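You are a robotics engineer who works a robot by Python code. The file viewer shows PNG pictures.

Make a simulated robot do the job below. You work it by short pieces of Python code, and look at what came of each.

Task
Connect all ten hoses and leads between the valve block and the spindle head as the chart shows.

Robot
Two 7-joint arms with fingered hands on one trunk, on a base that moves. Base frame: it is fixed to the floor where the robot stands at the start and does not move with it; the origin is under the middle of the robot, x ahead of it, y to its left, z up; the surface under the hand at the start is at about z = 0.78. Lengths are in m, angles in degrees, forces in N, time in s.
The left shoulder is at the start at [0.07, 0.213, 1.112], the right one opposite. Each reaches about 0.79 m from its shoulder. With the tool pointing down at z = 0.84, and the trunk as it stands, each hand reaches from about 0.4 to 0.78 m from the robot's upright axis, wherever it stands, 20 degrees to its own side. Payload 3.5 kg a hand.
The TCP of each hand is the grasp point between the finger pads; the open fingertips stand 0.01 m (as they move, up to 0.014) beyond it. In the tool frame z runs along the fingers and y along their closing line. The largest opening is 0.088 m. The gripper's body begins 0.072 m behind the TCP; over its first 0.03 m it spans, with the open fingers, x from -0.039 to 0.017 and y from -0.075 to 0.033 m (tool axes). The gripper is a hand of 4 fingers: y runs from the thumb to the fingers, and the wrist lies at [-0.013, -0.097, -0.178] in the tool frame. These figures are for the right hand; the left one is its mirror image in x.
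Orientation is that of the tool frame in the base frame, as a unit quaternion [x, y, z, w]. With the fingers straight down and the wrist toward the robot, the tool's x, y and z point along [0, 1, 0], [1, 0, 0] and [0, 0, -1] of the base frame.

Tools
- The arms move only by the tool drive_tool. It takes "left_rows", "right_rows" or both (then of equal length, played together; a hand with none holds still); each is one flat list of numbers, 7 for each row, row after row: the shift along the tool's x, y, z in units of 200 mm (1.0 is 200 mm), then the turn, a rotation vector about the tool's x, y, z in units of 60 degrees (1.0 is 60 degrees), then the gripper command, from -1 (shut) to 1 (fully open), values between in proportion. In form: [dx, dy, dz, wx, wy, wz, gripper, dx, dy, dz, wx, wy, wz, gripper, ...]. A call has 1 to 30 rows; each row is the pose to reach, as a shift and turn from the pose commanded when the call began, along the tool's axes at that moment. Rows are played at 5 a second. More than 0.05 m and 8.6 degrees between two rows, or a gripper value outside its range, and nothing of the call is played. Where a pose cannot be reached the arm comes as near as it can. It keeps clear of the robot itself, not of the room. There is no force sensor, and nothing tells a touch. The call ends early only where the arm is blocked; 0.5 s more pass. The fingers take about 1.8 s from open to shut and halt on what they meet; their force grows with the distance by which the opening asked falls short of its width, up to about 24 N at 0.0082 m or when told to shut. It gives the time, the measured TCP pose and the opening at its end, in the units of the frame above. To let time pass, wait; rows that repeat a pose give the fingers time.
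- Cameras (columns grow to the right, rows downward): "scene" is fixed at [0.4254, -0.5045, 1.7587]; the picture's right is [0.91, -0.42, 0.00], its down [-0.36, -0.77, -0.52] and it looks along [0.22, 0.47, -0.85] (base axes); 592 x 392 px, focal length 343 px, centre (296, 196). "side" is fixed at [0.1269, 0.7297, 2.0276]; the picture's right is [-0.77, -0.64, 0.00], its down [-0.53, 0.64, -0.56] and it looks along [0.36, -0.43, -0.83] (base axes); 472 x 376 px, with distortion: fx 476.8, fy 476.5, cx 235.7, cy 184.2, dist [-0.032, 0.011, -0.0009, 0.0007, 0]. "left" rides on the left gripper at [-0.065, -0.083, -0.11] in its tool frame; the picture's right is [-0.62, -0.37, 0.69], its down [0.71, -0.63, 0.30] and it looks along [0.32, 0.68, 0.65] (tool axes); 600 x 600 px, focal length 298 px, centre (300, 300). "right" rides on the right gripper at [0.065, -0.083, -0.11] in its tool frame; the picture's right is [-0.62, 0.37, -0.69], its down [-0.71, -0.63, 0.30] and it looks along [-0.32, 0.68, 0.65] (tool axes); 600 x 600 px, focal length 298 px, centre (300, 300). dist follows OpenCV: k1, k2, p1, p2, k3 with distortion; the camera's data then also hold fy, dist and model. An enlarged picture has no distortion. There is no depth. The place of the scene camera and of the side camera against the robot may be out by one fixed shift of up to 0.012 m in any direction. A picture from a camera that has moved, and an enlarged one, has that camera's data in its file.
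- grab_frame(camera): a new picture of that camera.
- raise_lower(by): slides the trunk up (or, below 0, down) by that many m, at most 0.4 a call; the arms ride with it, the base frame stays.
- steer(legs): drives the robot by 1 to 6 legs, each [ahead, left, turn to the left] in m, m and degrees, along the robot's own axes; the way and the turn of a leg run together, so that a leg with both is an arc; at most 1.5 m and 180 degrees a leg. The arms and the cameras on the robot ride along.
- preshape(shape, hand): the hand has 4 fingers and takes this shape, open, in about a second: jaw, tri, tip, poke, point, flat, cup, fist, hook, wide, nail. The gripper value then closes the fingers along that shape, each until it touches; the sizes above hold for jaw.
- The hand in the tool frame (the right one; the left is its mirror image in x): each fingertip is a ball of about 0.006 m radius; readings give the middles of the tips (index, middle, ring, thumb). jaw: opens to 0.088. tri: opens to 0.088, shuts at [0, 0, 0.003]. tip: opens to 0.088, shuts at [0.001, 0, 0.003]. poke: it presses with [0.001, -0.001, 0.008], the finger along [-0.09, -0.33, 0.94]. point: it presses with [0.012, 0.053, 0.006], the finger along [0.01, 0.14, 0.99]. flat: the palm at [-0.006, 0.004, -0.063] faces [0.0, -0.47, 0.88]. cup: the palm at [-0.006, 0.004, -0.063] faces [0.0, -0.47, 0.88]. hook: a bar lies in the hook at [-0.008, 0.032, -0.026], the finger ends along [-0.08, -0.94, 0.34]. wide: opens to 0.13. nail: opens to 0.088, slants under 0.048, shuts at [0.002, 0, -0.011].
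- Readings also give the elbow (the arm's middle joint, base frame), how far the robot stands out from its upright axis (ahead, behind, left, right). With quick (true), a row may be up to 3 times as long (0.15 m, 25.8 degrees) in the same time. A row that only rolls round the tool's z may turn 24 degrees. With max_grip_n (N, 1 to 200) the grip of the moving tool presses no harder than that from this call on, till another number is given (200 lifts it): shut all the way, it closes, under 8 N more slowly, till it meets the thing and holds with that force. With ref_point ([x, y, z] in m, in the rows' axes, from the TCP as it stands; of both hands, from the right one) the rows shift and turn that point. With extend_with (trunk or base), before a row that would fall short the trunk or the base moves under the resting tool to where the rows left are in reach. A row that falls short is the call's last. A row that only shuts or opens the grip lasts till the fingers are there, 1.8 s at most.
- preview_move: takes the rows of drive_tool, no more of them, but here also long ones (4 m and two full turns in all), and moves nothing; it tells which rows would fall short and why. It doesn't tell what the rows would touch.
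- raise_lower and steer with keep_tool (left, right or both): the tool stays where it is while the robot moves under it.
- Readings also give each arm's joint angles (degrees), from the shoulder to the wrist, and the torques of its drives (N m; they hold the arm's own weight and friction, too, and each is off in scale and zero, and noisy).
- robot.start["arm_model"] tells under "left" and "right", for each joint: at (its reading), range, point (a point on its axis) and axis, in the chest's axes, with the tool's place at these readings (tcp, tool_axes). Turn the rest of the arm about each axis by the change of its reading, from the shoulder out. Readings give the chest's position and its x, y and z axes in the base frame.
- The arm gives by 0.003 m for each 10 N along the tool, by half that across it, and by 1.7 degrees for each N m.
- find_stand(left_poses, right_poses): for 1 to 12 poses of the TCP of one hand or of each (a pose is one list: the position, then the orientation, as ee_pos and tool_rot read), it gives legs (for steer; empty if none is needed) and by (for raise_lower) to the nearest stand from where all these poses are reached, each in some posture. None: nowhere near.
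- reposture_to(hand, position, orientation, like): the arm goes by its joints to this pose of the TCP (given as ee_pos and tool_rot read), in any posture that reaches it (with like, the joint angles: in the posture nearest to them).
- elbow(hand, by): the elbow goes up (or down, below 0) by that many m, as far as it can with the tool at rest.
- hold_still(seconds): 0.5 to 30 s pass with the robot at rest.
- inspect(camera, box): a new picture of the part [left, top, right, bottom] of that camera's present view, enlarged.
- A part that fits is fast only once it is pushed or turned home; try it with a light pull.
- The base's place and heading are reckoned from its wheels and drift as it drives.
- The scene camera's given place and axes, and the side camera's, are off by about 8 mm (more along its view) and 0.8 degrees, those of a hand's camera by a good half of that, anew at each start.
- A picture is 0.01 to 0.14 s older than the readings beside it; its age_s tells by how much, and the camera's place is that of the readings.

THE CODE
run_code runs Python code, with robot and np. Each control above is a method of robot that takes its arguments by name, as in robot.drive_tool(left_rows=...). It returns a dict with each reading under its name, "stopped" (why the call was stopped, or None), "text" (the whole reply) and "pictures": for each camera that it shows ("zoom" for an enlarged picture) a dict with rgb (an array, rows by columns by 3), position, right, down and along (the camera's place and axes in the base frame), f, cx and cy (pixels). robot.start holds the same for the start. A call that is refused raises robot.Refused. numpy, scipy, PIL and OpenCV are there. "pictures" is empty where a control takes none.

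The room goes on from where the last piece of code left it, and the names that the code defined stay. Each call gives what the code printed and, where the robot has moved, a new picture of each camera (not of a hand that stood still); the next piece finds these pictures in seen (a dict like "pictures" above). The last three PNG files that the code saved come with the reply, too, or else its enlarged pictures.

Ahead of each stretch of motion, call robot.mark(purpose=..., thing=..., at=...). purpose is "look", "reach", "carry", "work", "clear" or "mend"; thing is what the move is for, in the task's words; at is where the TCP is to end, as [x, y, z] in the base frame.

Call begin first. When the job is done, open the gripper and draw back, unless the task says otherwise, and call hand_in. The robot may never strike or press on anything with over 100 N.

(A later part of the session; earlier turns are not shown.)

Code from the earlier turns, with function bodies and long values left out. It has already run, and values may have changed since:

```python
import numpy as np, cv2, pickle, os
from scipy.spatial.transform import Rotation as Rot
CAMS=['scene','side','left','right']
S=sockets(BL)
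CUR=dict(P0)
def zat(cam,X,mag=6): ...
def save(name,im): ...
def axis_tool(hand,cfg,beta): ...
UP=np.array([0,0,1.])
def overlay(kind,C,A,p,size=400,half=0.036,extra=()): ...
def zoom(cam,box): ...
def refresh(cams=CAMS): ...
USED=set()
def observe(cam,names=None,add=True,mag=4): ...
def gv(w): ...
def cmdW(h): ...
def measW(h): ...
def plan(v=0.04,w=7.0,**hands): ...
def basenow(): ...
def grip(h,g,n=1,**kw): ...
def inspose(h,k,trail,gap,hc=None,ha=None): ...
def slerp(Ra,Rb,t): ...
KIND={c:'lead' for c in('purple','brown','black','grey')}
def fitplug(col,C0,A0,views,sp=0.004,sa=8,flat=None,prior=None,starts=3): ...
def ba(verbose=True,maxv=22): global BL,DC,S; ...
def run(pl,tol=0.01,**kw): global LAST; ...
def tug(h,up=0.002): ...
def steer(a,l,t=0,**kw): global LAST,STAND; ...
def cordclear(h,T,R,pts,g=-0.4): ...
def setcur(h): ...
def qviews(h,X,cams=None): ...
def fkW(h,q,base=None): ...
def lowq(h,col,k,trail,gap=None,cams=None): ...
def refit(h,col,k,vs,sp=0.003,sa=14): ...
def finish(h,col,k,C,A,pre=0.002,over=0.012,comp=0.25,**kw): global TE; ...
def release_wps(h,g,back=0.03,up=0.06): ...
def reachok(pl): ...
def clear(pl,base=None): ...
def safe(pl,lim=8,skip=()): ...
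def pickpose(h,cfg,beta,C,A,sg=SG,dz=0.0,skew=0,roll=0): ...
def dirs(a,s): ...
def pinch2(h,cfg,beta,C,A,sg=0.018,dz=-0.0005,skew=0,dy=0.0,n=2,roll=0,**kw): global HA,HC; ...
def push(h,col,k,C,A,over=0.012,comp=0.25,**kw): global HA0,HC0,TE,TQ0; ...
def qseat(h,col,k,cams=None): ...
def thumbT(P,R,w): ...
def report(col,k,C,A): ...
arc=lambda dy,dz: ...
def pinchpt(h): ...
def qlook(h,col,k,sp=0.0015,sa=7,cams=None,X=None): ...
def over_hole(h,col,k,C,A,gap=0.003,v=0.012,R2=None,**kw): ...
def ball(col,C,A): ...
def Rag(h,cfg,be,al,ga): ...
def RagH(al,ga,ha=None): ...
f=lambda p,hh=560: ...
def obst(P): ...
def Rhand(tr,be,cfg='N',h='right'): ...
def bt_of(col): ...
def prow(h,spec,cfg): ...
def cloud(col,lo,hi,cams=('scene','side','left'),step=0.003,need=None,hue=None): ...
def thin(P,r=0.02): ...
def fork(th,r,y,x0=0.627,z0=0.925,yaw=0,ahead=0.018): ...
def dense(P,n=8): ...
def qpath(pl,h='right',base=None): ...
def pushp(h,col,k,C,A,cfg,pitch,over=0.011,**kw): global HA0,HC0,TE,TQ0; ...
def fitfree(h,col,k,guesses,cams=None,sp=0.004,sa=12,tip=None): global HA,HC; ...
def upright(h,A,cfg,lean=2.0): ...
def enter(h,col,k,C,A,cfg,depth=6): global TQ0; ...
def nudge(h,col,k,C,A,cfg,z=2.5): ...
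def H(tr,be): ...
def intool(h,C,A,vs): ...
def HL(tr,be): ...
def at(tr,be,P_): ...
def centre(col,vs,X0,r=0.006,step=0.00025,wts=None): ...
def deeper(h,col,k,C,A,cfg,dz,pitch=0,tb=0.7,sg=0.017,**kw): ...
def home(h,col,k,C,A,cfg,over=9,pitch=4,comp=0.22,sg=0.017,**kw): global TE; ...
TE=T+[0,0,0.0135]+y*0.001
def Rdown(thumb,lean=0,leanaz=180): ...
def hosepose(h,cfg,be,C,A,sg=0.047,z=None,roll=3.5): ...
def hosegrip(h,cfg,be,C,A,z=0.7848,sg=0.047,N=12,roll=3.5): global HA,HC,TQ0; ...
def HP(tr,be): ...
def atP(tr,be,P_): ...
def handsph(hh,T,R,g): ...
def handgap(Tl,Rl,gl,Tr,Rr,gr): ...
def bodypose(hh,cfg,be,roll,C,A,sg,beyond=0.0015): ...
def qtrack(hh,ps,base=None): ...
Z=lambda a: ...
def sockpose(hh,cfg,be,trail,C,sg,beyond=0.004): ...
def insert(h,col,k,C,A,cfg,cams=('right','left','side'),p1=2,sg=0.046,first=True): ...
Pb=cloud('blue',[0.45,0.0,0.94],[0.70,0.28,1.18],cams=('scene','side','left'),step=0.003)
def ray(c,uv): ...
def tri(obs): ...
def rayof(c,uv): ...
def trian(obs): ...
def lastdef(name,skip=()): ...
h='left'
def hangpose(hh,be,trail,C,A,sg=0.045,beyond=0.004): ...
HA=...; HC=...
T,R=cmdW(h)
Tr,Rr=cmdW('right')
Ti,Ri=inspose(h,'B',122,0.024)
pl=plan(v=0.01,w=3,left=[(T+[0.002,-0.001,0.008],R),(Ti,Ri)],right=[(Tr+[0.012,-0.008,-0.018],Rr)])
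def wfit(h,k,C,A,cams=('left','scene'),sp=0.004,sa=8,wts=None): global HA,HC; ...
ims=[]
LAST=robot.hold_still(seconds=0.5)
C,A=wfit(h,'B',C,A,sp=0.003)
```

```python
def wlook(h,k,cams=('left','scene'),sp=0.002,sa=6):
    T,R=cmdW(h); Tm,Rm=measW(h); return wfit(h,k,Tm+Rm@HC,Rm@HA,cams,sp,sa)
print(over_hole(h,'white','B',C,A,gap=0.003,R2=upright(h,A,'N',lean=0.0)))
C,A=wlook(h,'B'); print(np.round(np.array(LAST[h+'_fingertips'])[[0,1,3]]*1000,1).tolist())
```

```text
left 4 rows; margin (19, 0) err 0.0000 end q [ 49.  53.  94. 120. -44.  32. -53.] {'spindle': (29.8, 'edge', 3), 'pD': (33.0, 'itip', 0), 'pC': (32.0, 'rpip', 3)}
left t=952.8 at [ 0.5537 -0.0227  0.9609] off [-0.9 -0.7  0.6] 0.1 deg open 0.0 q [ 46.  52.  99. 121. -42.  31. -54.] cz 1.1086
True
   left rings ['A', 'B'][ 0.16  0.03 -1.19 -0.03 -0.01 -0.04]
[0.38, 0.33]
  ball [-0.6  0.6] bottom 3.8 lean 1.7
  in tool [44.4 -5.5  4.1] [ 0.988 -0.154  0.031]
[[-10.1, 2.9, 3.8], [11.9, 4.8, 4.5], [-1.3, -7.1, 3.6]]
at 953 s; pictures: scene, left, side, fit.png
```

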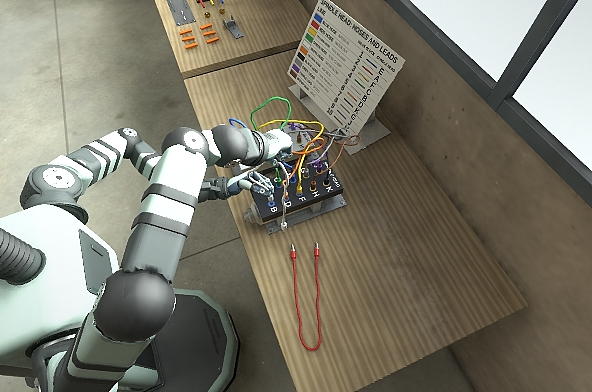

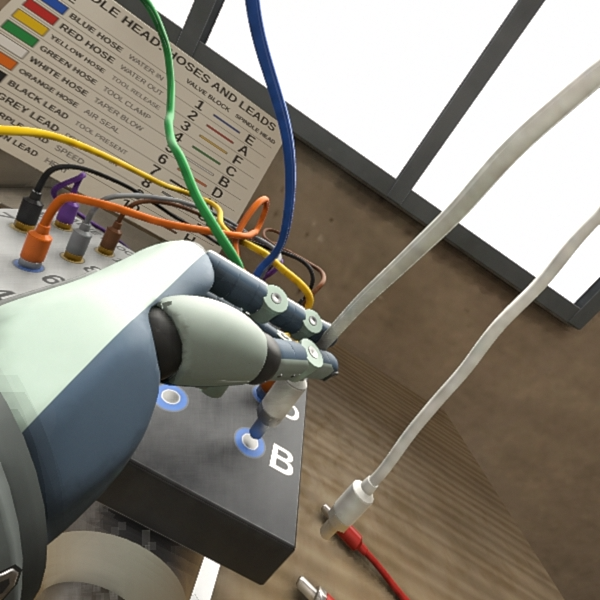

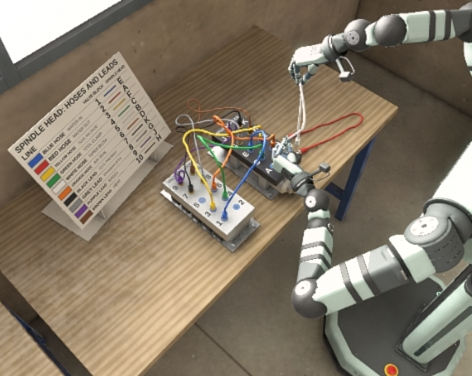

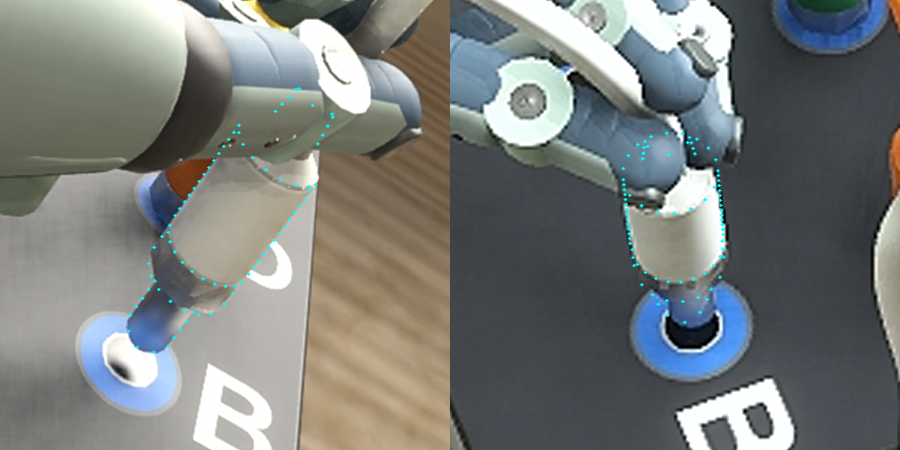

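```python
enter(h,'white','B',C,A,'N',7); C,A=wlook(h,'B')
b=(ball('white',C,A)-S['B'])*1000
if b[2]-4<-3.5 and np.linalg.norm(b[:2])<1.5 and -A[2]>np.cos(np.radians(6)):
    deeper(h,'white','B',C,A,'N',7,pitch=2,tb=0,sg=0.045); HC=HC-0.002*HA; C,A=wlook(h,'B')
print(np.round(np.array(LAST[h+'_fingertips'])[[0,1,3]]*1000,1).tolist())
```

```text
left t=954.1 at [ 0.5545 -0.0227  0.9518] off [-0.7 -0.1  2.4] 0.4 deg open 0.0 q [ 45.  52.  98. 120. -43.  30. -54.] cz 1.109
force [-0.4  0.6  3.7]
   left rings ['B'][-0.21  0.82 -0.3  -0.11 -0.03  0.  ]
[0.35, 0.37]
  ball [ 0.6 -0.1] bottom -5.2 lean 1.9
  in tool [44.3 -6.   4. ] [ 0.991 -0.111  0.072]
left t=955.3 at [ 0.5556 -0.0228  0.9468] off [-0.8  0.3  4.3] 0.6 deg open 0.0 q [ 45.  52.  97. 119. -43.  31. -55.] cz 1.109
force [-1.8  1.4  6.2]
   left rings ['B'][-0.14  0.2  -0.1  -0.03 -0.02  0.  ]
[0.33, 0.33]
  ball [ 1.  -0.1] bottom -9.9 lean 0.8
  in tool [43.8 -6.5  5.2] [ 0.99  -0.12   0.079]
[[-10.1, 2.9, 3.8], [11.9, 4.8, 4.5], [-1.3, -7.1, 3.6]]
at 955 s; pictures: scene, left, side, fit.png
```

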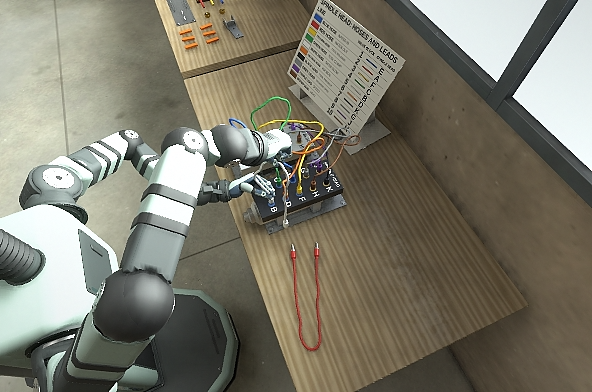

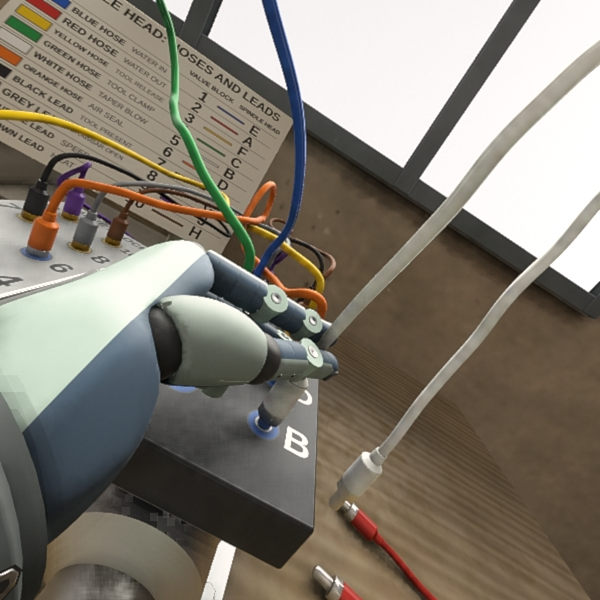

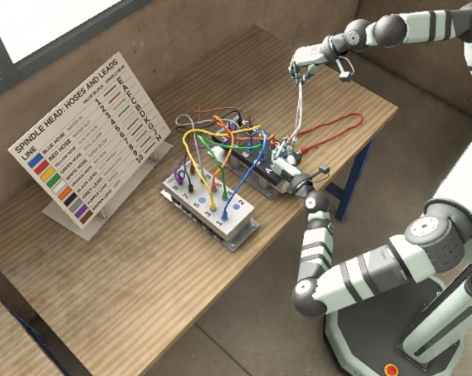

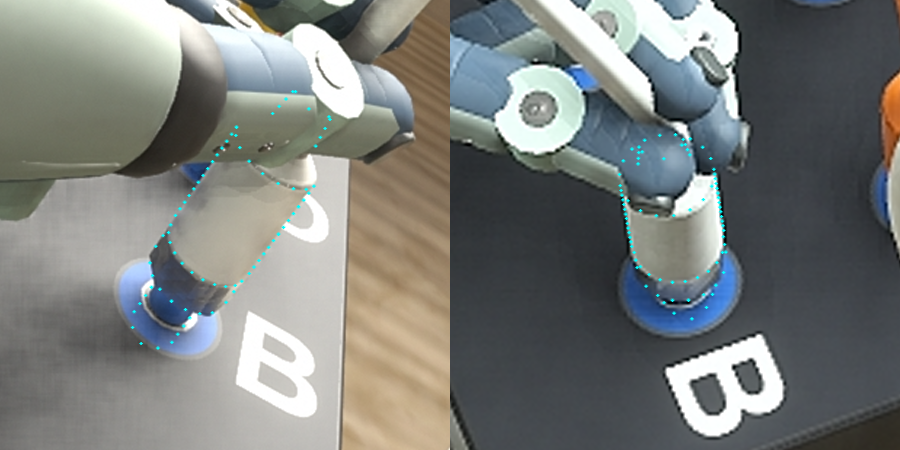

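```python
C[:2]=S['B'][:2]+(C[:2]-S['B'][:2])*0.4
home(h,'white','B',C,A,'N',over=7.5,pitch=3,comp=0.05,sg=0.035,max_grip_n=16)
C,A,vs=qseat(h,'white','B',cams=('left','scene'))
if (C-S['B'])[2]<0.0015:
    robot.mark(purpose='work',thing='light pull on white hose plug in B',at=[float(x) for x in TE])
    tug(h,0.002); C,A,vs=qseat(h,'white','B',cams=('left','scene'))
```

```text
left t=956.6 at [ 0.5552 -0.0232  0.9359] off [-1.  -0.1  6.5] 0.9 deg open 0.0 q [ 46.  52.  97. 119. -41.  33. -56.] cz 1.1082
force [ 1.6 -0.6  9.8]
   left rings ['B'][ 0.06  0.66 -0.19 -0.08  0.01 -0.01]
seat white B gap 0.3 xy [0.3 0.1] top leans [0.9 0.2] [('left', 0.24), ('scene', 0.35)]
left t=957.6 at [ 0.5568 -0.0234  0.9395] off [ 0.3 -0.5 -2.4] 0.3 deg open 0.0 q [ 47.  52.  97. 121. -40.  35. -55.] cz 1.1079
force on hand [ 0.3  0.1 -5.1]
   left rings ['B'][-0.5   0.33 -0.16 -0.05 -0.06  0.02]
seat white B gap 0.3 xy [ 0.2 -0. ] top leans [1.8 0.1] [('left', 0.25), ('scene', 0.36)]
at 958 s; pictures: scene, left, side, seat.png
```

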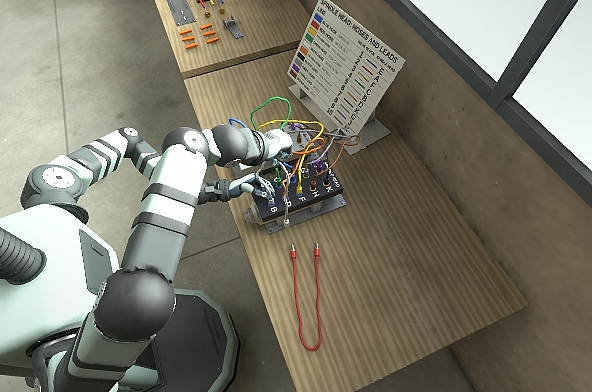

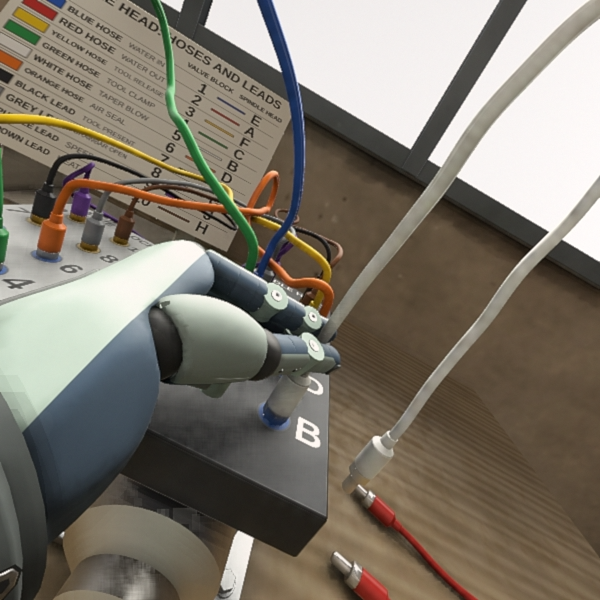

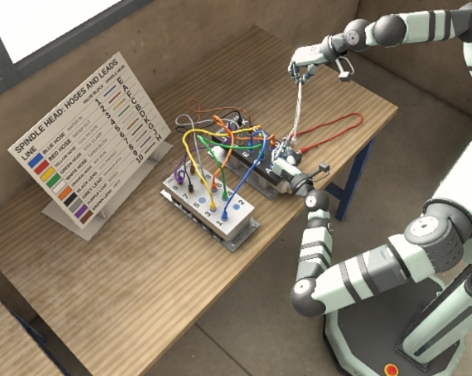

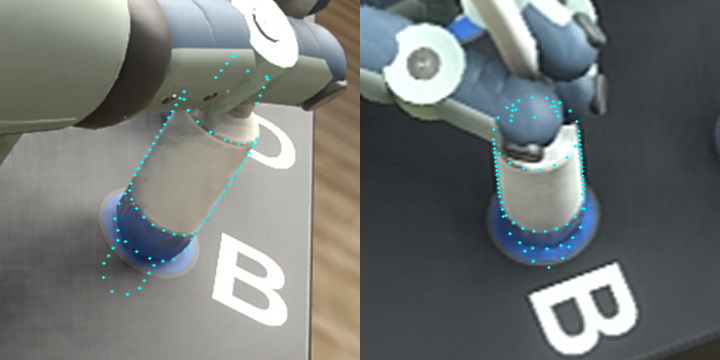

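```python
USED.add('B'); refresh(CAMS)
X2,e=trian([('left',(372,456)),('right',(88,441))]); print(X2,e)
T,R=cmdW('left'); Tr,Rr=cmdW('right'); g=gv(0.018); T0=T-[0,0,0.003]; RL=HL(135,76)
wl=[(T0,R,-1,0.005),(T0-0.001*R[:,2],R,g,0.02),(T0-0.035*R[:,2]+[0,0,0.004],R,g,0.02),([0.495,0.005,0.95],slerp(R,RL,0.7),gv(0.022),0.02)]
d=np.array([0.531,-0.046,0])-X2*[1,1,0]; print(d)
pl=plan(v=0.012,left=wl,right=[(Tr+d*[0.9,0.5,0]+[0,0,0.002],Rr),(Tr+d+[0,0,0.002],Rr)])
print([cordclear('right',a,b,Pb,c) for a,b,c in pl['right']][-1],handgap(*pl['left'][-1],*pl['right'][-1])); okk=safe(pl,skip=('pB',))
```

```text
[ 0.5665 -0.0942  0.8902] [1.8, 1.8]
[-0.0355  0.0482  0.    ]
{} (179, 'cam', 'cam')
left 8 rows; margin (6, 7) err 0.0000 end q [ 37.  53.  97. 138. -63.  49. -80.] {'spindle': (14.8, 'edge', 1), 'pD': (21.5, 'itip', 2), 'pB': (-5.0, 'ttip', 1), 'pC': (27.4, 'rpip', 0)}
right 8 rows; margin (22, 7) err 0.0000 end q [144.  -1.  68.  78.  55. -19. -26.] {}
at 958 s; pictures: scene, side
```

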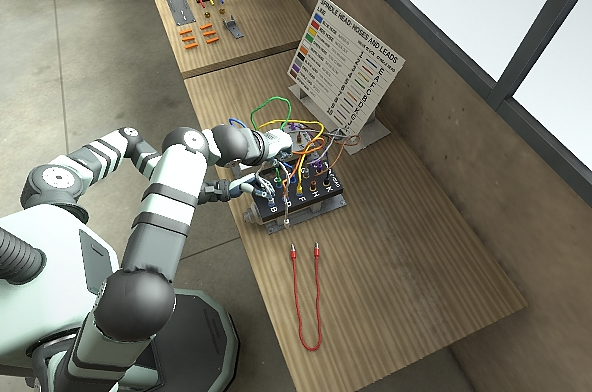

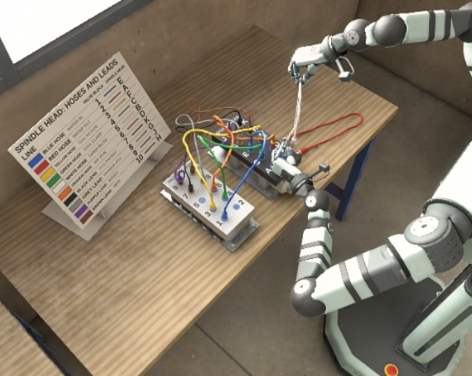

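```python
Rr2=Rr@Rot.from_euler('y',-18,degrees=True).as_matrix()
wl[-1]=([0.503,-0.005,0.948],slerp(R,RL,0.6),gv(0.022),0.02)
pl=plan(v=0.01,w=3,left=wl,right=[(Tr+d*[0.9,0.5,0]+[0,0,0.005],slerp(Rr,Rr2,0.6)),(Tr+d+[0,0,0.009],Rr2)])
print([cordclear('right',a,b,Pb,c) for a,b,c in pl['right']][-1],handgap(*pl['left'][-1],*pl['right'][-1]))
if safe(pl,skip=('pB',)):
    robot.mark(purpose='reach',thing='white hose, second plug',at=[0.53,-0.062,0.93]); run(pl)
```

```text
{} (157, 'cam', 'cam')
left 9 rows; margin (9, 8) err 0.0000 end q [ 40.  52.  96. 135. -61.  48. -77.] {'spindle': (14.8, 'edge', 1), 'pD': (21.5, 'itip', 2), 'pB': (-5.0, 'ttip', 1), 'pC': (27.4, 'rpip', 0)}
right 9 rows; margin (9, 8) err 0.0000 end q [149. -14.  64.  71.  64. -19. -33.] {}
left t=959.8 at [ 0.5019 -0.0053  0.9487] off [-1.1 -0.3  0.7] 0.1 deg open 0.0221 q [ 38.  52.  98. 136. -60.  48. -78.] cz 1.1062
right t=959.8 at [ 0.5353 -0.03    1.163 ] off [ 0.6 -0.4  2. ] 0.2 deg open 0.0001 q [149. -14.  65.  71.  65. -19. -34.] cz 1.1062
at 960 s; pictures: scene, right, left, side
```

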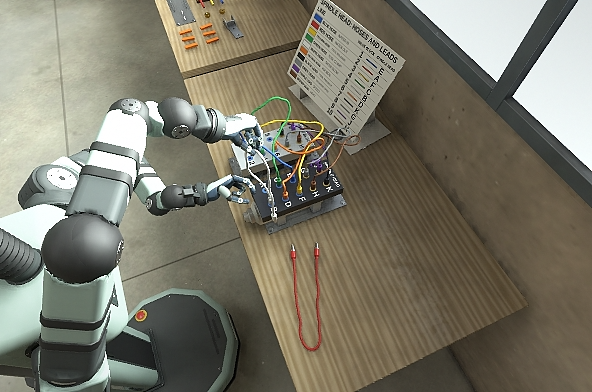

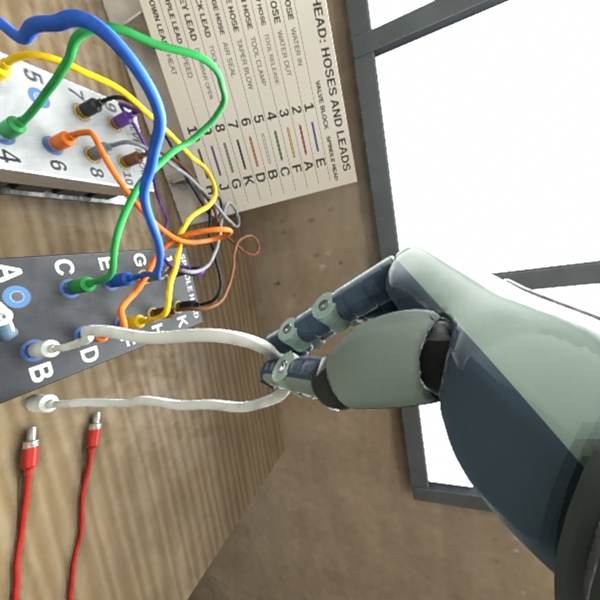

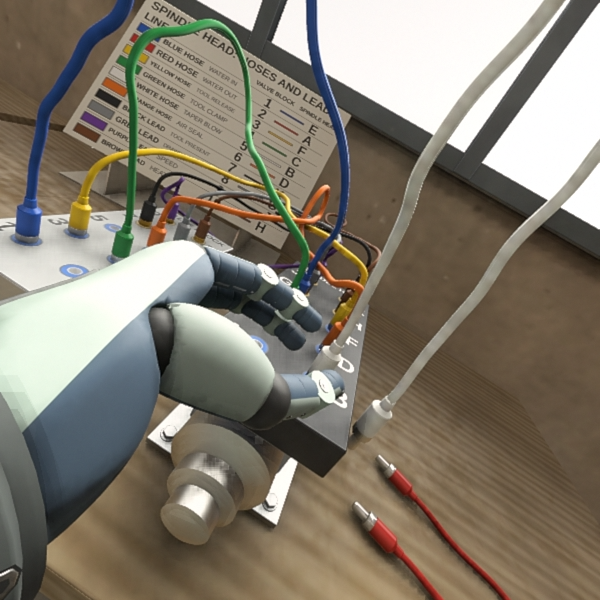

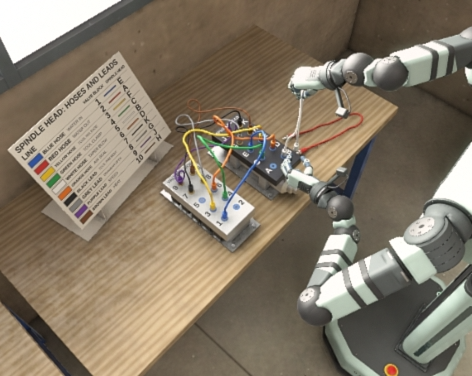

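```python
for i in range(2):
    if i: LAST=robot.hold_still(seconds=0.5)
    refresh(CAMS)
    if i==0: X,e=trian([('left',(375,420)),('right',(40,404))]); C=X+[0,0,-0.016]; A=-UP; print(X,e)
    vs=qviews('left',C-0.016*A,('left','right','scene'))
    C,A,sc=fitplug('white',C,A,vs,0.006,8,starts=6); print(C,A,sc)
save('fit',np.hstack([overlay(KIND['white'],C,A,p,400) for p,w in vs]))
```

```text
[ 0.5398 -0.0695  0.9069] [0.3, 0.3]
   left rings []
   right rings []
[ 0.5437 -0.0711  0.8863] [ 0.0523 -0.0407 -0.9978] [0.3, 0.18, 0.36]
   left rings []
   right rings []
[ 0.5449 -0.068   0.8862] [ 0.0305 -0.0094 -0.9995] [0.28, 0.2, 0.37]
at 964 s; pictures: scene, side, fit.png
```

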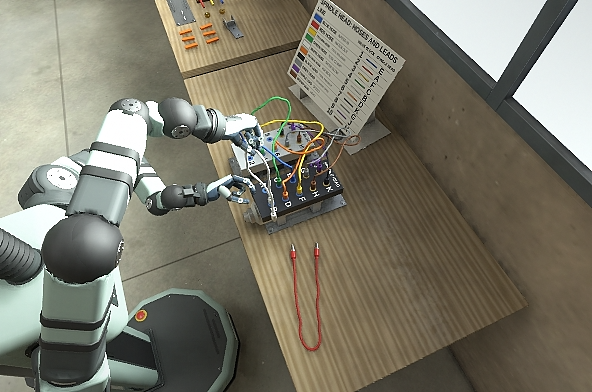

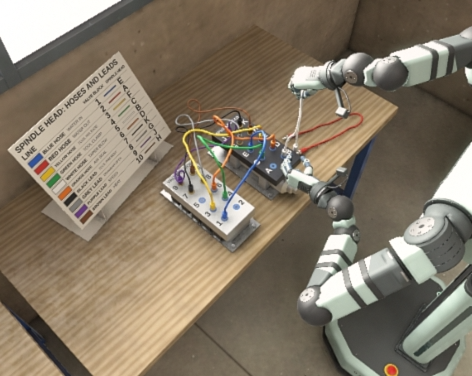

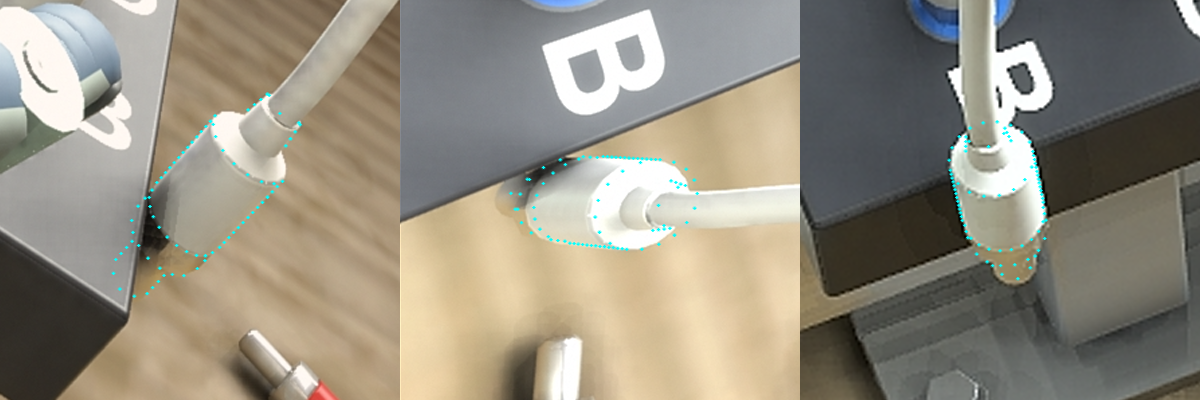

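```python
Tg,Rg=hangpose(h,76,140,C,A,0.0445,0.005); g=gv(0.024); T,R=cmdW(h)
pl=plan(v=0.016,w=4,left=[(Tg-0.035*Rg[:,2]+[0,0,0.002],Rg,g),(Tg,Rg,g,0.012)])
if safe(pl,lim=5) and run(pl):
    Tm,Rm=measW(h); vs=qviews('left',C-0.016*A,('left','right','scene'))
    C,A,sc=fitplug('white',C,A,vs,0.003,6,starts=6); print(C,A,sc); save('fit',np.hstack([overlay(KIND['white'],C,A,p,400) for p,w in vs]))
    e=(C-0.0445*A-Tm)@Rm*1000; print('hose in tool',np.round(e,1))
    if abs(e[1])<7 and -6<e[2]<1:
        grip(h,-1,2,max_grip_n=10); print(np.round(np.array(LAST[h+'_fingertips'])[[0,1,3]]*1000,1).tolist())
        HA=A@Rm; HC=np.array([e[0]/1000,-0.002,e[2]/1000+0.002])+0.0445*HA
```

```text
left 7 rows; margin (9, 0) err 0.0000 end q [  19.   13.  124.  120.  -65.   45. -113.] {'spindle': (11.8, 'rpip', 6), 'pB': (4.9, 'mpip', 6)}
left t=965.5 at [ 0.5425 -0.0694  0.9324] off [-2.6 -0.6  2.2] 0.3 deg open 0.024 q [  23.   16.  119.  120.  -71.   46. -112.] cz 1.1059
   left rings []
   right rings []
[ 0.5467 -0.0681  0.884 ] [ 0.0282 -0.0258 -0.9993] [0.08, 0.26, 0.29]
hose in tool [3.8 3.7 1.5]
at 966 s; pictures: scene, left, side, fit.png
```

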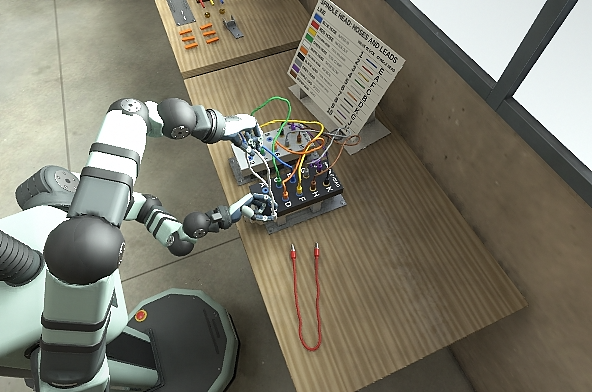

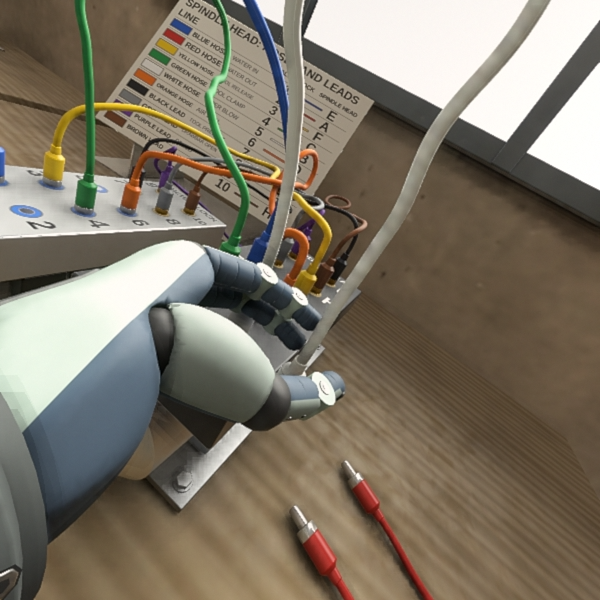

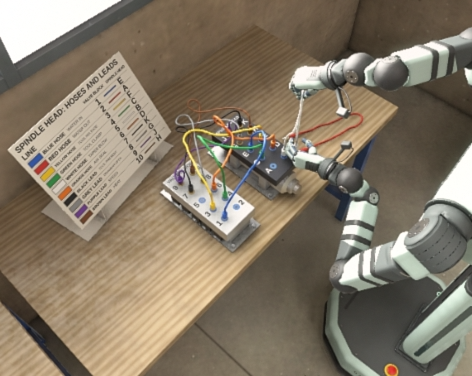

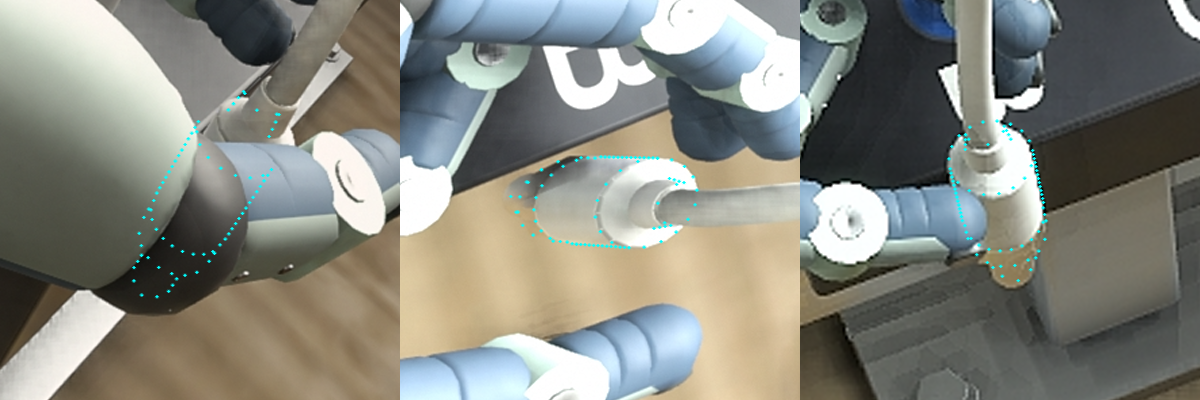

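```python
T,R=cmdW(h); Tn=T+R@np.array([0.0025,0.0,0.004])
ok=run({h:[((T+Tn)/2,R,g),(Tn,R,g)]})
grip(h,-1,2,max_grip_n=10); print(np.round(np.array(LAST[h+'_fingertips'])[[0,1,3]]*1000,1).tolist())
HA=A@Rm; HC=np.array([0.001,-0.002,0.0])+0.0445*HA
# right lets go and moves aside while the left lifts the plug off the plate
T,R=cmdW(h); Tr,Rr=cmdW('right'); gr=gv(0.02); Ro=Rdown(225,10)
wr=[(Tr+[0,0,0.001],Rr,gr,0.02),(Tr-0.035*Rr[:,2],Rr,gr,0.025),([0.52,-0.17,1.19],Ro,gr)]
wl=[(T+[-0.002,-0.008,0.004],R,-1,0.008),(T+[0,-0.008,0.05],R)]
pl=plan(right=wr,left=wl)
if safe(pl,lim=3):
    robot.mark(purpose='carry',thing='white hose plug to socket 5',at=[0.655,0.231,0.92]); run(pl)
    print(np.round(np.array(LAST[h+'_fingertips'])[[0,1,3]]*1000,1).tolist())
```

```text
left t=966.7 at [ 0.5433 -0.072   0.9313] off [-4.4 -1.1  4.4] 0.7 deg open 0.0244 q [  23.   15.  118.  119.  -71.   45. -112.] cz 1.108
left t=968.7 at [ 0.5459 -0.0721  0.9266] off [-1.8 -1.2 -0.3] 0.2 deg open 0.0 q [  23.   16.  118.  119.  -70.   46. -111.] cz 1.1047
[[-8.4, 1.7, 4.3], [7.5, 2.7, 4.8], [0.0, -8.9, 3.6]]
right 10 rows; margin (7, 3) err 0.0000 end q [147.  27.  69.  91.  53. -27. -57.] {}
left 10 rows; margin (14, 9) err 0.0000 end q [  21.    3.  130.  123.  -70.   48. -130.] {'spindle': (8.6, 'rpip', 0), 'pB': (0.6, 'mpip', 0)}
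right t=972.7 at [ 0.5224 -0.1693  1.1892] off [ 2.4  0.7 -0.8] 0.4 deg open 0.0188 q [146.  28.  71.  92.  54. -26. -56.] cz 1.1072
left t=972.7 at [ 0.5483 -0.08    0.9782] off [ 0.6 -1.   1.3] 0.2 deg open 0.0 q [  24.    6.  125.  123.  -76.   49. -129.] cz 1.1072
[[-8.3, 1.0, 3.2], [7.5, 2.7, 4.8], [1.0, -9.2, 3.8]]
at 973 s; pictures: scene, right, left, side
```

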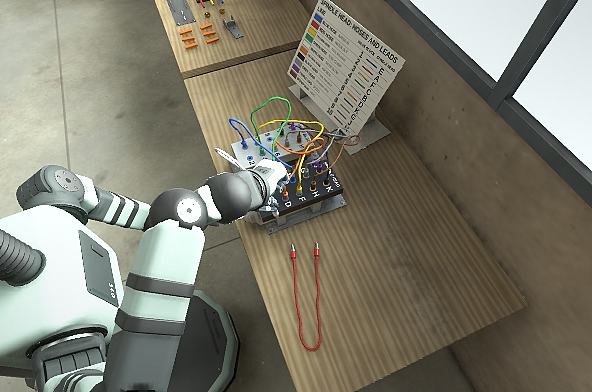

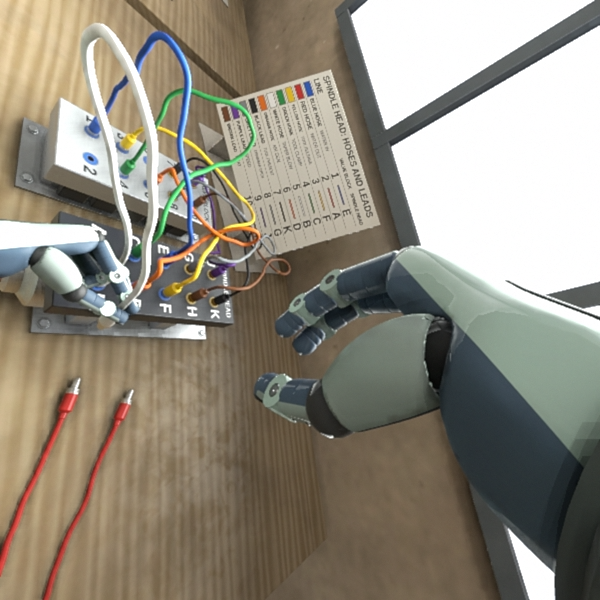

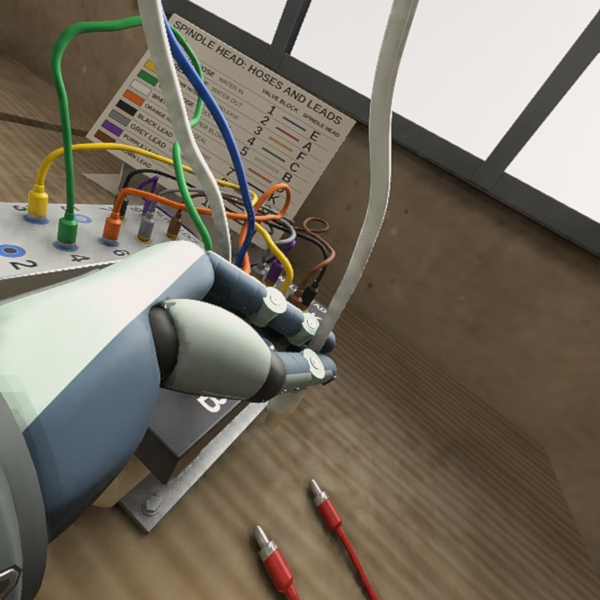

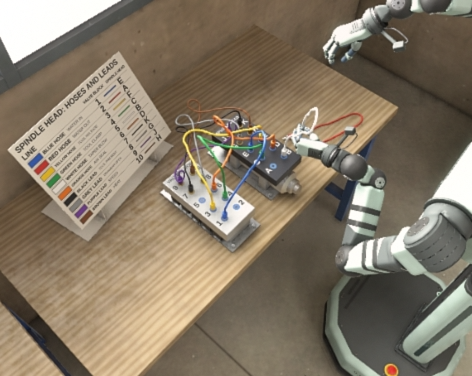

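```python
Tm,Rm=measW(h); vs=qviews('left',Tm+Rm@(HC-0.016*HA),('left','side'))
C,A,sc=fitplug('white',Tm+Rm@HC,Rm@HA,vs,0.003,8,starts=6); print(C,A,sc); intool(h,C,A,vs); HC=(C-Tm)@Rm; HA=A@Rm
save('fit',np.hstack([overlay(KIND['white'],C,A,p,400) for p,w in vs]))
T,R=cmdW(h); R1=inspose(h,'5',128,0)[1]; R2=inspose(h,'5',108,0)[1]
pl=plan(v=0.03,w=5,left=[([0.52,-0.065,1.06],R1),([0.515,-0.01,1.15],slerp(R1,R2,0.6)),([0.545,0.04,1.205],R2)])
print(safe(pl),min(handgap(*a,*measW('right'),gr) for a in pl[h]),[cordclear(h,a,b,Pb,c) for a,b,c in pl[h]][-5:])
```

```text
left rings []
[ 0.5501 -0.0837  0.9327] [ 0.0775 -0.06   -0.9952] [0.19, 0.26]
  in tool: slid -2.5 s [-51.2 -35.7 -42.1] beyond [7.1 3.7 5.4] beta 72 side tilt -1 tips [[-8.3, 1.0, 3.2], [7.5, 2.7, 4.8], [1.0, -9.2, 3.8]]
left 11 rows; margin (0, 2) err 0.1157 end q [  63.   12.  146.  116.  -84.  114. -172.] {'pB': (32.4, 'rpip', 0)}
left hand would fall short: row 3, 4, 5, 6, 7, 8, 9, 10, 11 (row 3: the arm would meet the robot's body; short by 0.009 m and 1.0 degrees; another posture of the arm reaches the last pose; with extend_with the robot looks for a place from which the rows are in reach)
False (128, 'ttip', 'itip') [{}, {}, {}, {}, {}]
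at 973 s; pictures: scene, side, fit.png
```

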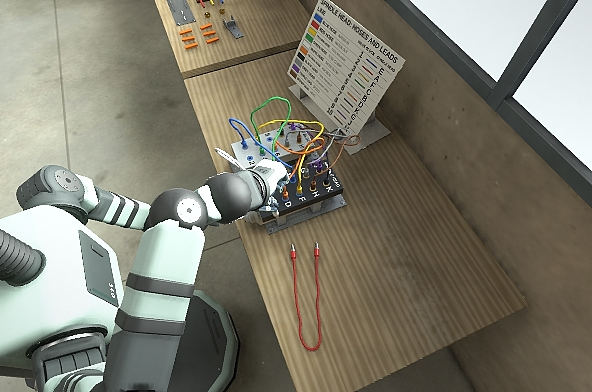

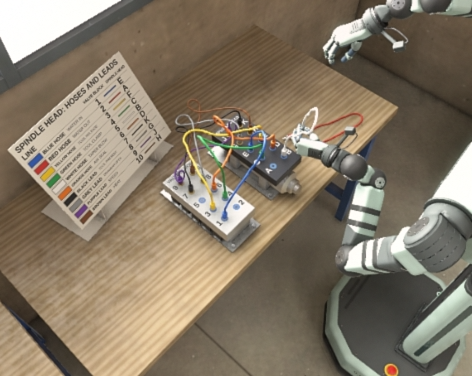

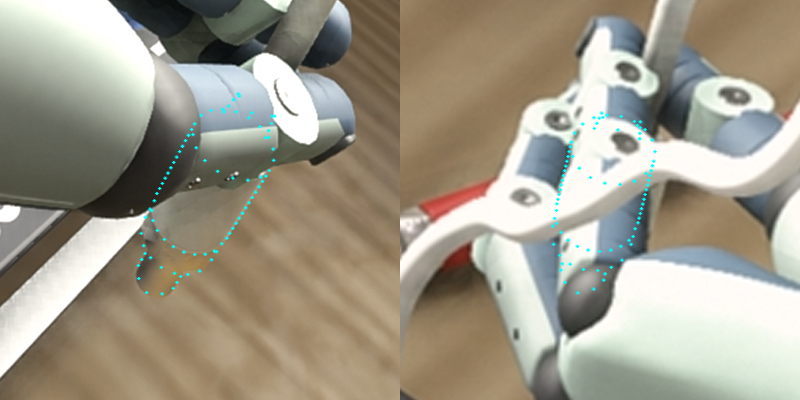

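```python
RT=lambda tr:inspose(h,'5',tr,0)[1]
for name,wps in dict(
 a=[([0.545,-0.085,0.995],RT(112)),([0.535,-0.06,1.08],RT(100)),([0.53,-0.01,1.16],RT(98)),([0.55,0.04,1.205],RT(96))],
 b=[([0.545,-0.085,0.99],RT(120)),([0.535,-0.06,1.08],RT(106)),([0.53,-0.01,1.16],RT(102)),([0.55,0.04,1.205],RT(100))]).items():
    pl=plan(v=0.03,w=5,left=wps); print(name,safe(pl),min(handgap(*a,*measW('right'),gr) for a in pl[h]))
print(LAST['left_elbow'])
```

```text
left 16 rows; margin (15, 0) err 0.0000 end q [107.  67. 104. 106.  39. -12.   1.] {'pB': (23.5, 'rpip', 0)}
a True (123, 'ttip', 'itip')
left 14 rows; margin (15, 0) err 0.0000 end q [107.  67. 106. 109.  41.  -6.   4.] {'pB': (23.7, 'rpip', 0)}
b True (122, 'ttip', 'itip')
[0.2176, 0.1069, 0.8441]
at 973 s; pictures: scene, side
```

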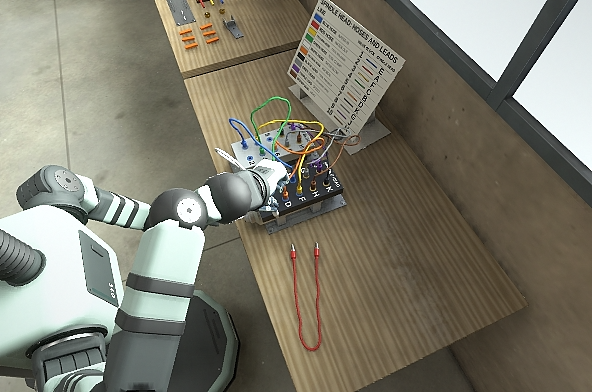

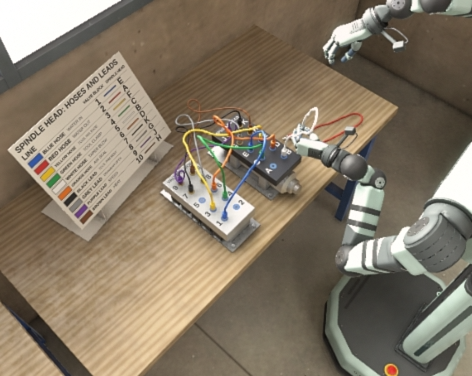

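```python
wps=[([0.532,-0.085,0.99],RT(120)),([0.515,-0.06,1.08],RT(107)),([0.515,-0.01,1.16],RT(102)),([0.545,0.04,1.205],RT(98))]
pl=plan(v=0.03,w=5,left=wps); print([cordclear(h,a,b,Pb,c) for a,b,c in pl[h]])
if safe(pl): run(pl)
print(np.round(np.array(LAST[h+'_fingertips'])[[0,1,3]]*1000,1).tolist())
```

```text
[{}, {}, {}, {}, {}, {}, {}, {}, {}, {}, {}, {}, {}, {}]
left 14 rows; margin (11, 6) err 0.0000 end q [107.  68. 106. 109.  40.  -9.   3.] {'pB': (24.3, 'rpip', 0)}
left t=975.9 at [0.543  0.04   1.2044] off [-2.  -0.  -0.6] 0.1 deg open 0.0 q [ 95.  66. 122. 109.  48.  -6.   0.] cz 1.1083
[[-8.4, 2.3, 2.6], [5.9, 1.5, 5.4], [-0.4, -6.2, 3.8]]
at 976 s; pictures: scene, left, side
```

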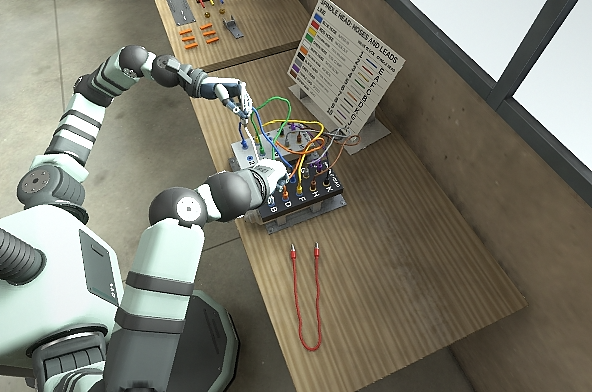

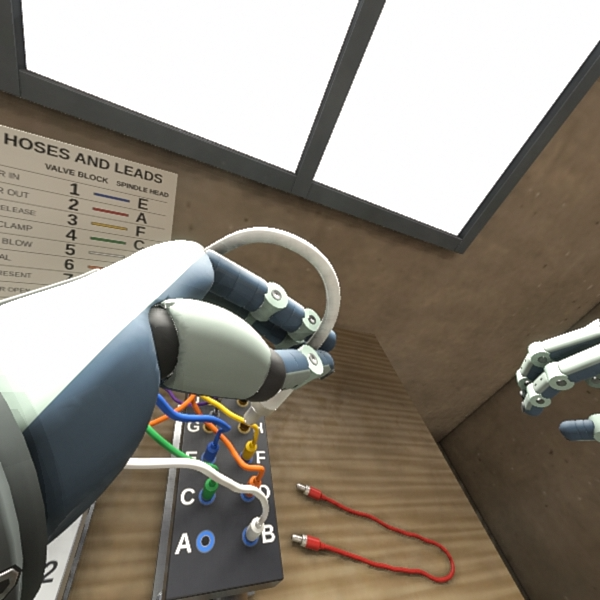

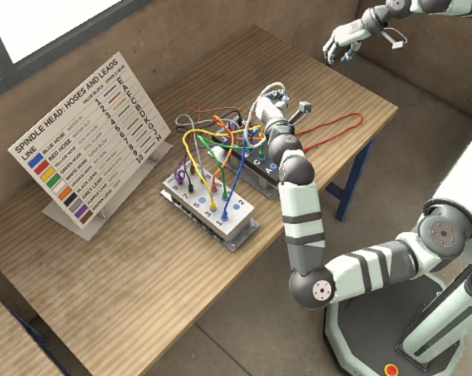

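```python
refresh(CAMS)
save('a',np.hstack([cv2.resize(zoom('side',[200,60,330,190])['rgb'],(600,600)),cv2.resize(zoom('scene',[190,60,320,190])['rgb'],(600,600))]))
save('b',np.hstack([CUR['right']['rgb'],zoom('left',[180,210,400,430])['rgb']]))
```

```text
at 976 s; pictures: a.png, b.png
```

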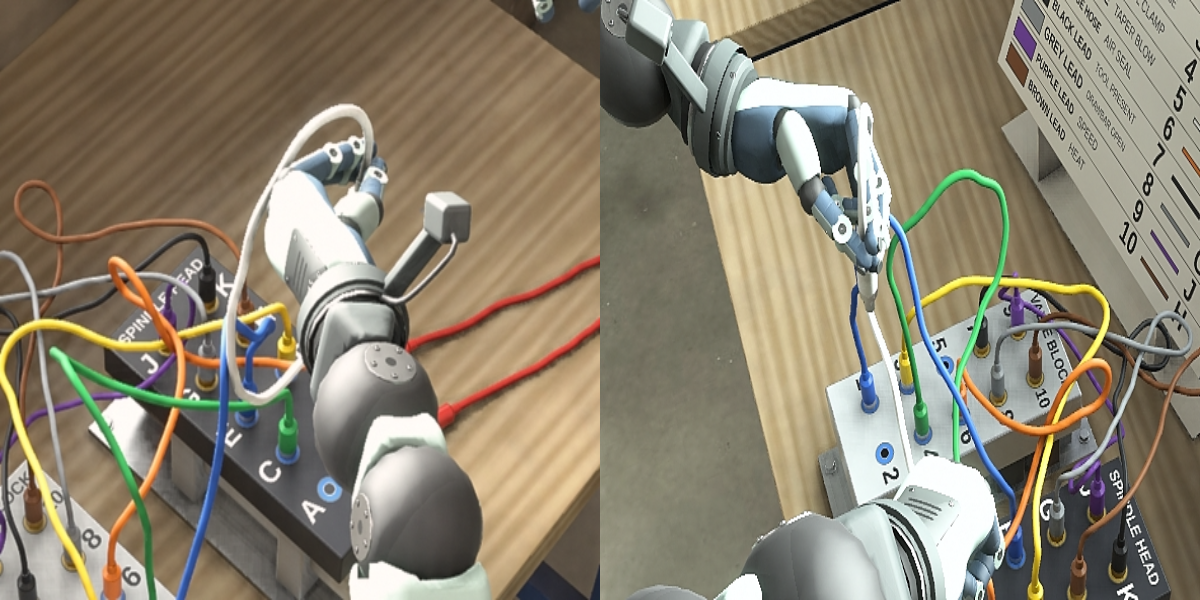

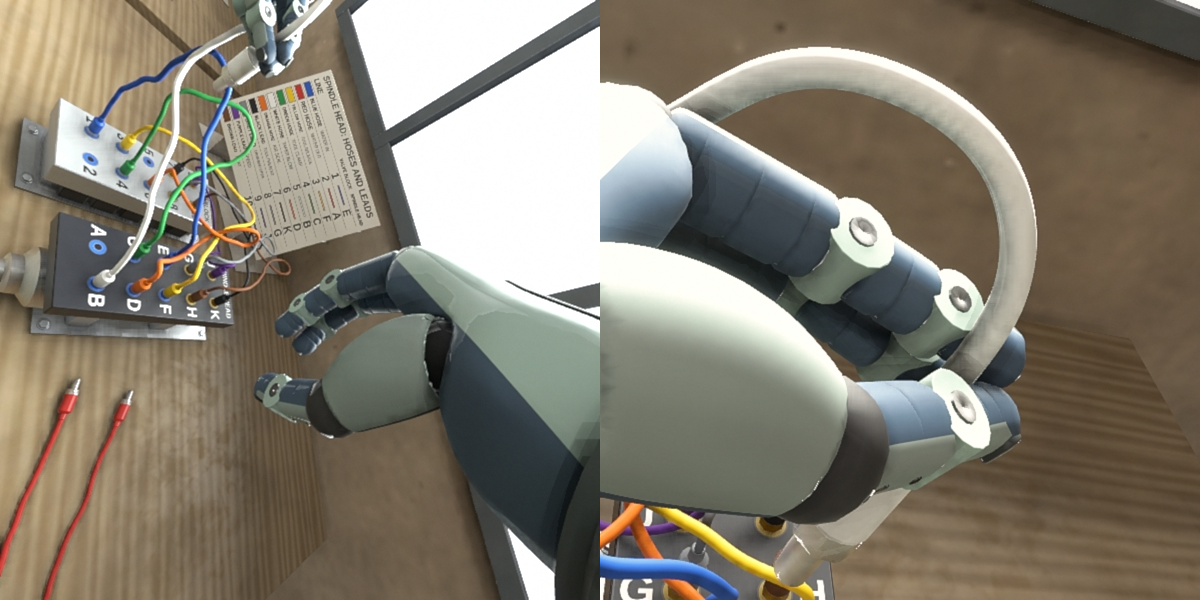

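```python
wps=[([0.49,0.03,1.17],RT(78)),([0.46,0.07,1.15],RT(58)),([0.47,0.16,1.15],RT(58))]
pl=plan(v=0.025,w=5,left=wps); print([cordclear(h,a,b,Pb,c) for a,b,c in pl[h]])
if safe(pl): run(pl)
print(np.round(np.array(LAST[h+'_fingertips'])[[0,1,3]]*1000,1).tolist())
```

```text
[{}, {}, {}, {}, {}, {}, {}, {}, {}, {}, {}, {}, {}]
left 13 rows; margin (31, 0) err 0.0000 end q [120.  70.  75.  79.  43. -75. -38.] {}
left t=979.1 at [0.4693 0.16   1.1492] off [-0.7 -0.  -0.8] 0.1 deg open 0.0 q [112.  66.  91.  73.  67. -72. -54.] cz 1.1055
[[-8.4, 2.3, 2.6], [7.9, 0.0, 4.6], [-0.4, -6.2, 3.8]]
at 979 s; pictures: scene, left, side
```

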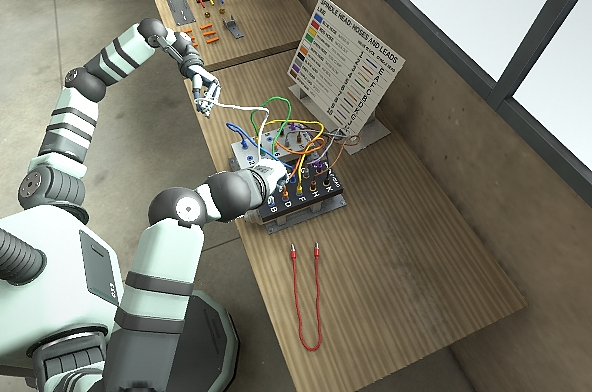

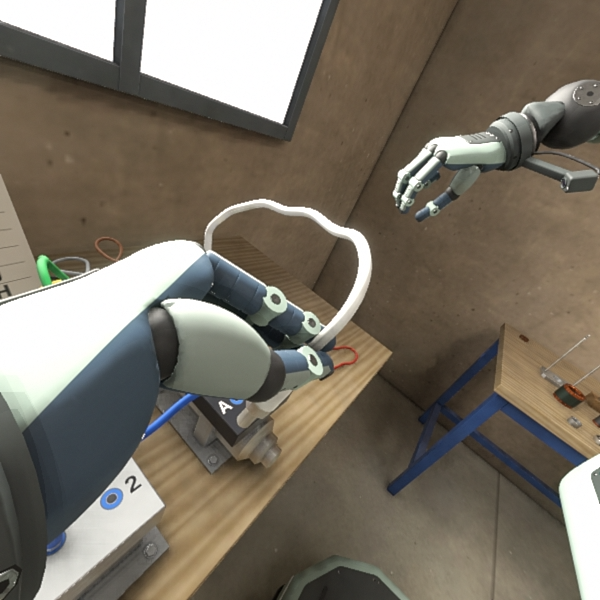

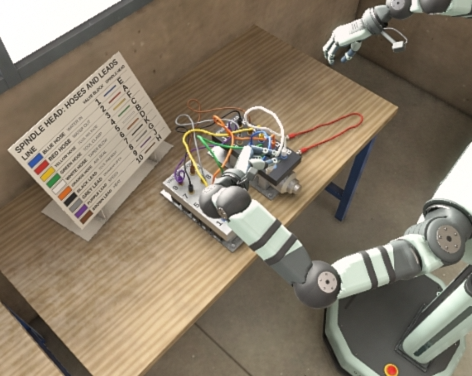

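```python
steer(0.07,0.10)
for c in ('right','left'): observe(c)
ba(); print(basenow(),cmdW(h)[0],cmdW('right')[0])
Tm,Rm=measW(h); ha=axis_tool(h,'N',100); hc=np.array([0,-0.002,0.0])+0.044*ha
vs=qviews('left',Tm+Rm@(hc-0.016*ha),('left','scene'))
C,A,sc=fitplug('white',Tm+Rm@hc,Rm@ha,vs,0.004,12,starts=6); print(C,A,sc); intool(h,C,A,vs); HC=(C-Tm)@Rm; HA=A@Rm
save('fit',np.hstack([overlay(KIND['white'],C,A,p,400) for p,w in vs]))
```

```text
None [0.081, -0.0166, 0.3]
right 2(0.6,0.0) A(0.9,0.1)
left 5(0.5,0.9)
ba: rms 0.17 valve shift [ 0. -0. -0.] z 0.860093762643951 odo [ 1.25  2.31 -0.69] left [0.6 1.9 2.1]| right [ 1.6 -2.1  3.6] last [ 0.06 -0.02 -0.04  0.01  0.01  0.02]
[0.0774, -0.0166, 0.3, 1.1055] [0.538  0.2575 1.151 ] [ 0.5908 -0.0692  1.19  ]
   left rings ['5', 'A'][0.03 0.04 0.41 0.01 0.02 0.03]
[0.5454 0.275  1.1116] [ 0.1553  0.3636 -0.9185] [0.32, 0.23]
  in tool: slid -2.7 s [-51.8 -35.6 -43.4] beyond [5.9 9.2 7.6] beta 95 side tilt -4 tips [[-8.4, 2.3, 2.6], [7.9, 0.0, 4.6], [-0.4, -6.2, 3.8]]
at 982 s; pictures: scene, right, left, side, fit.png
```

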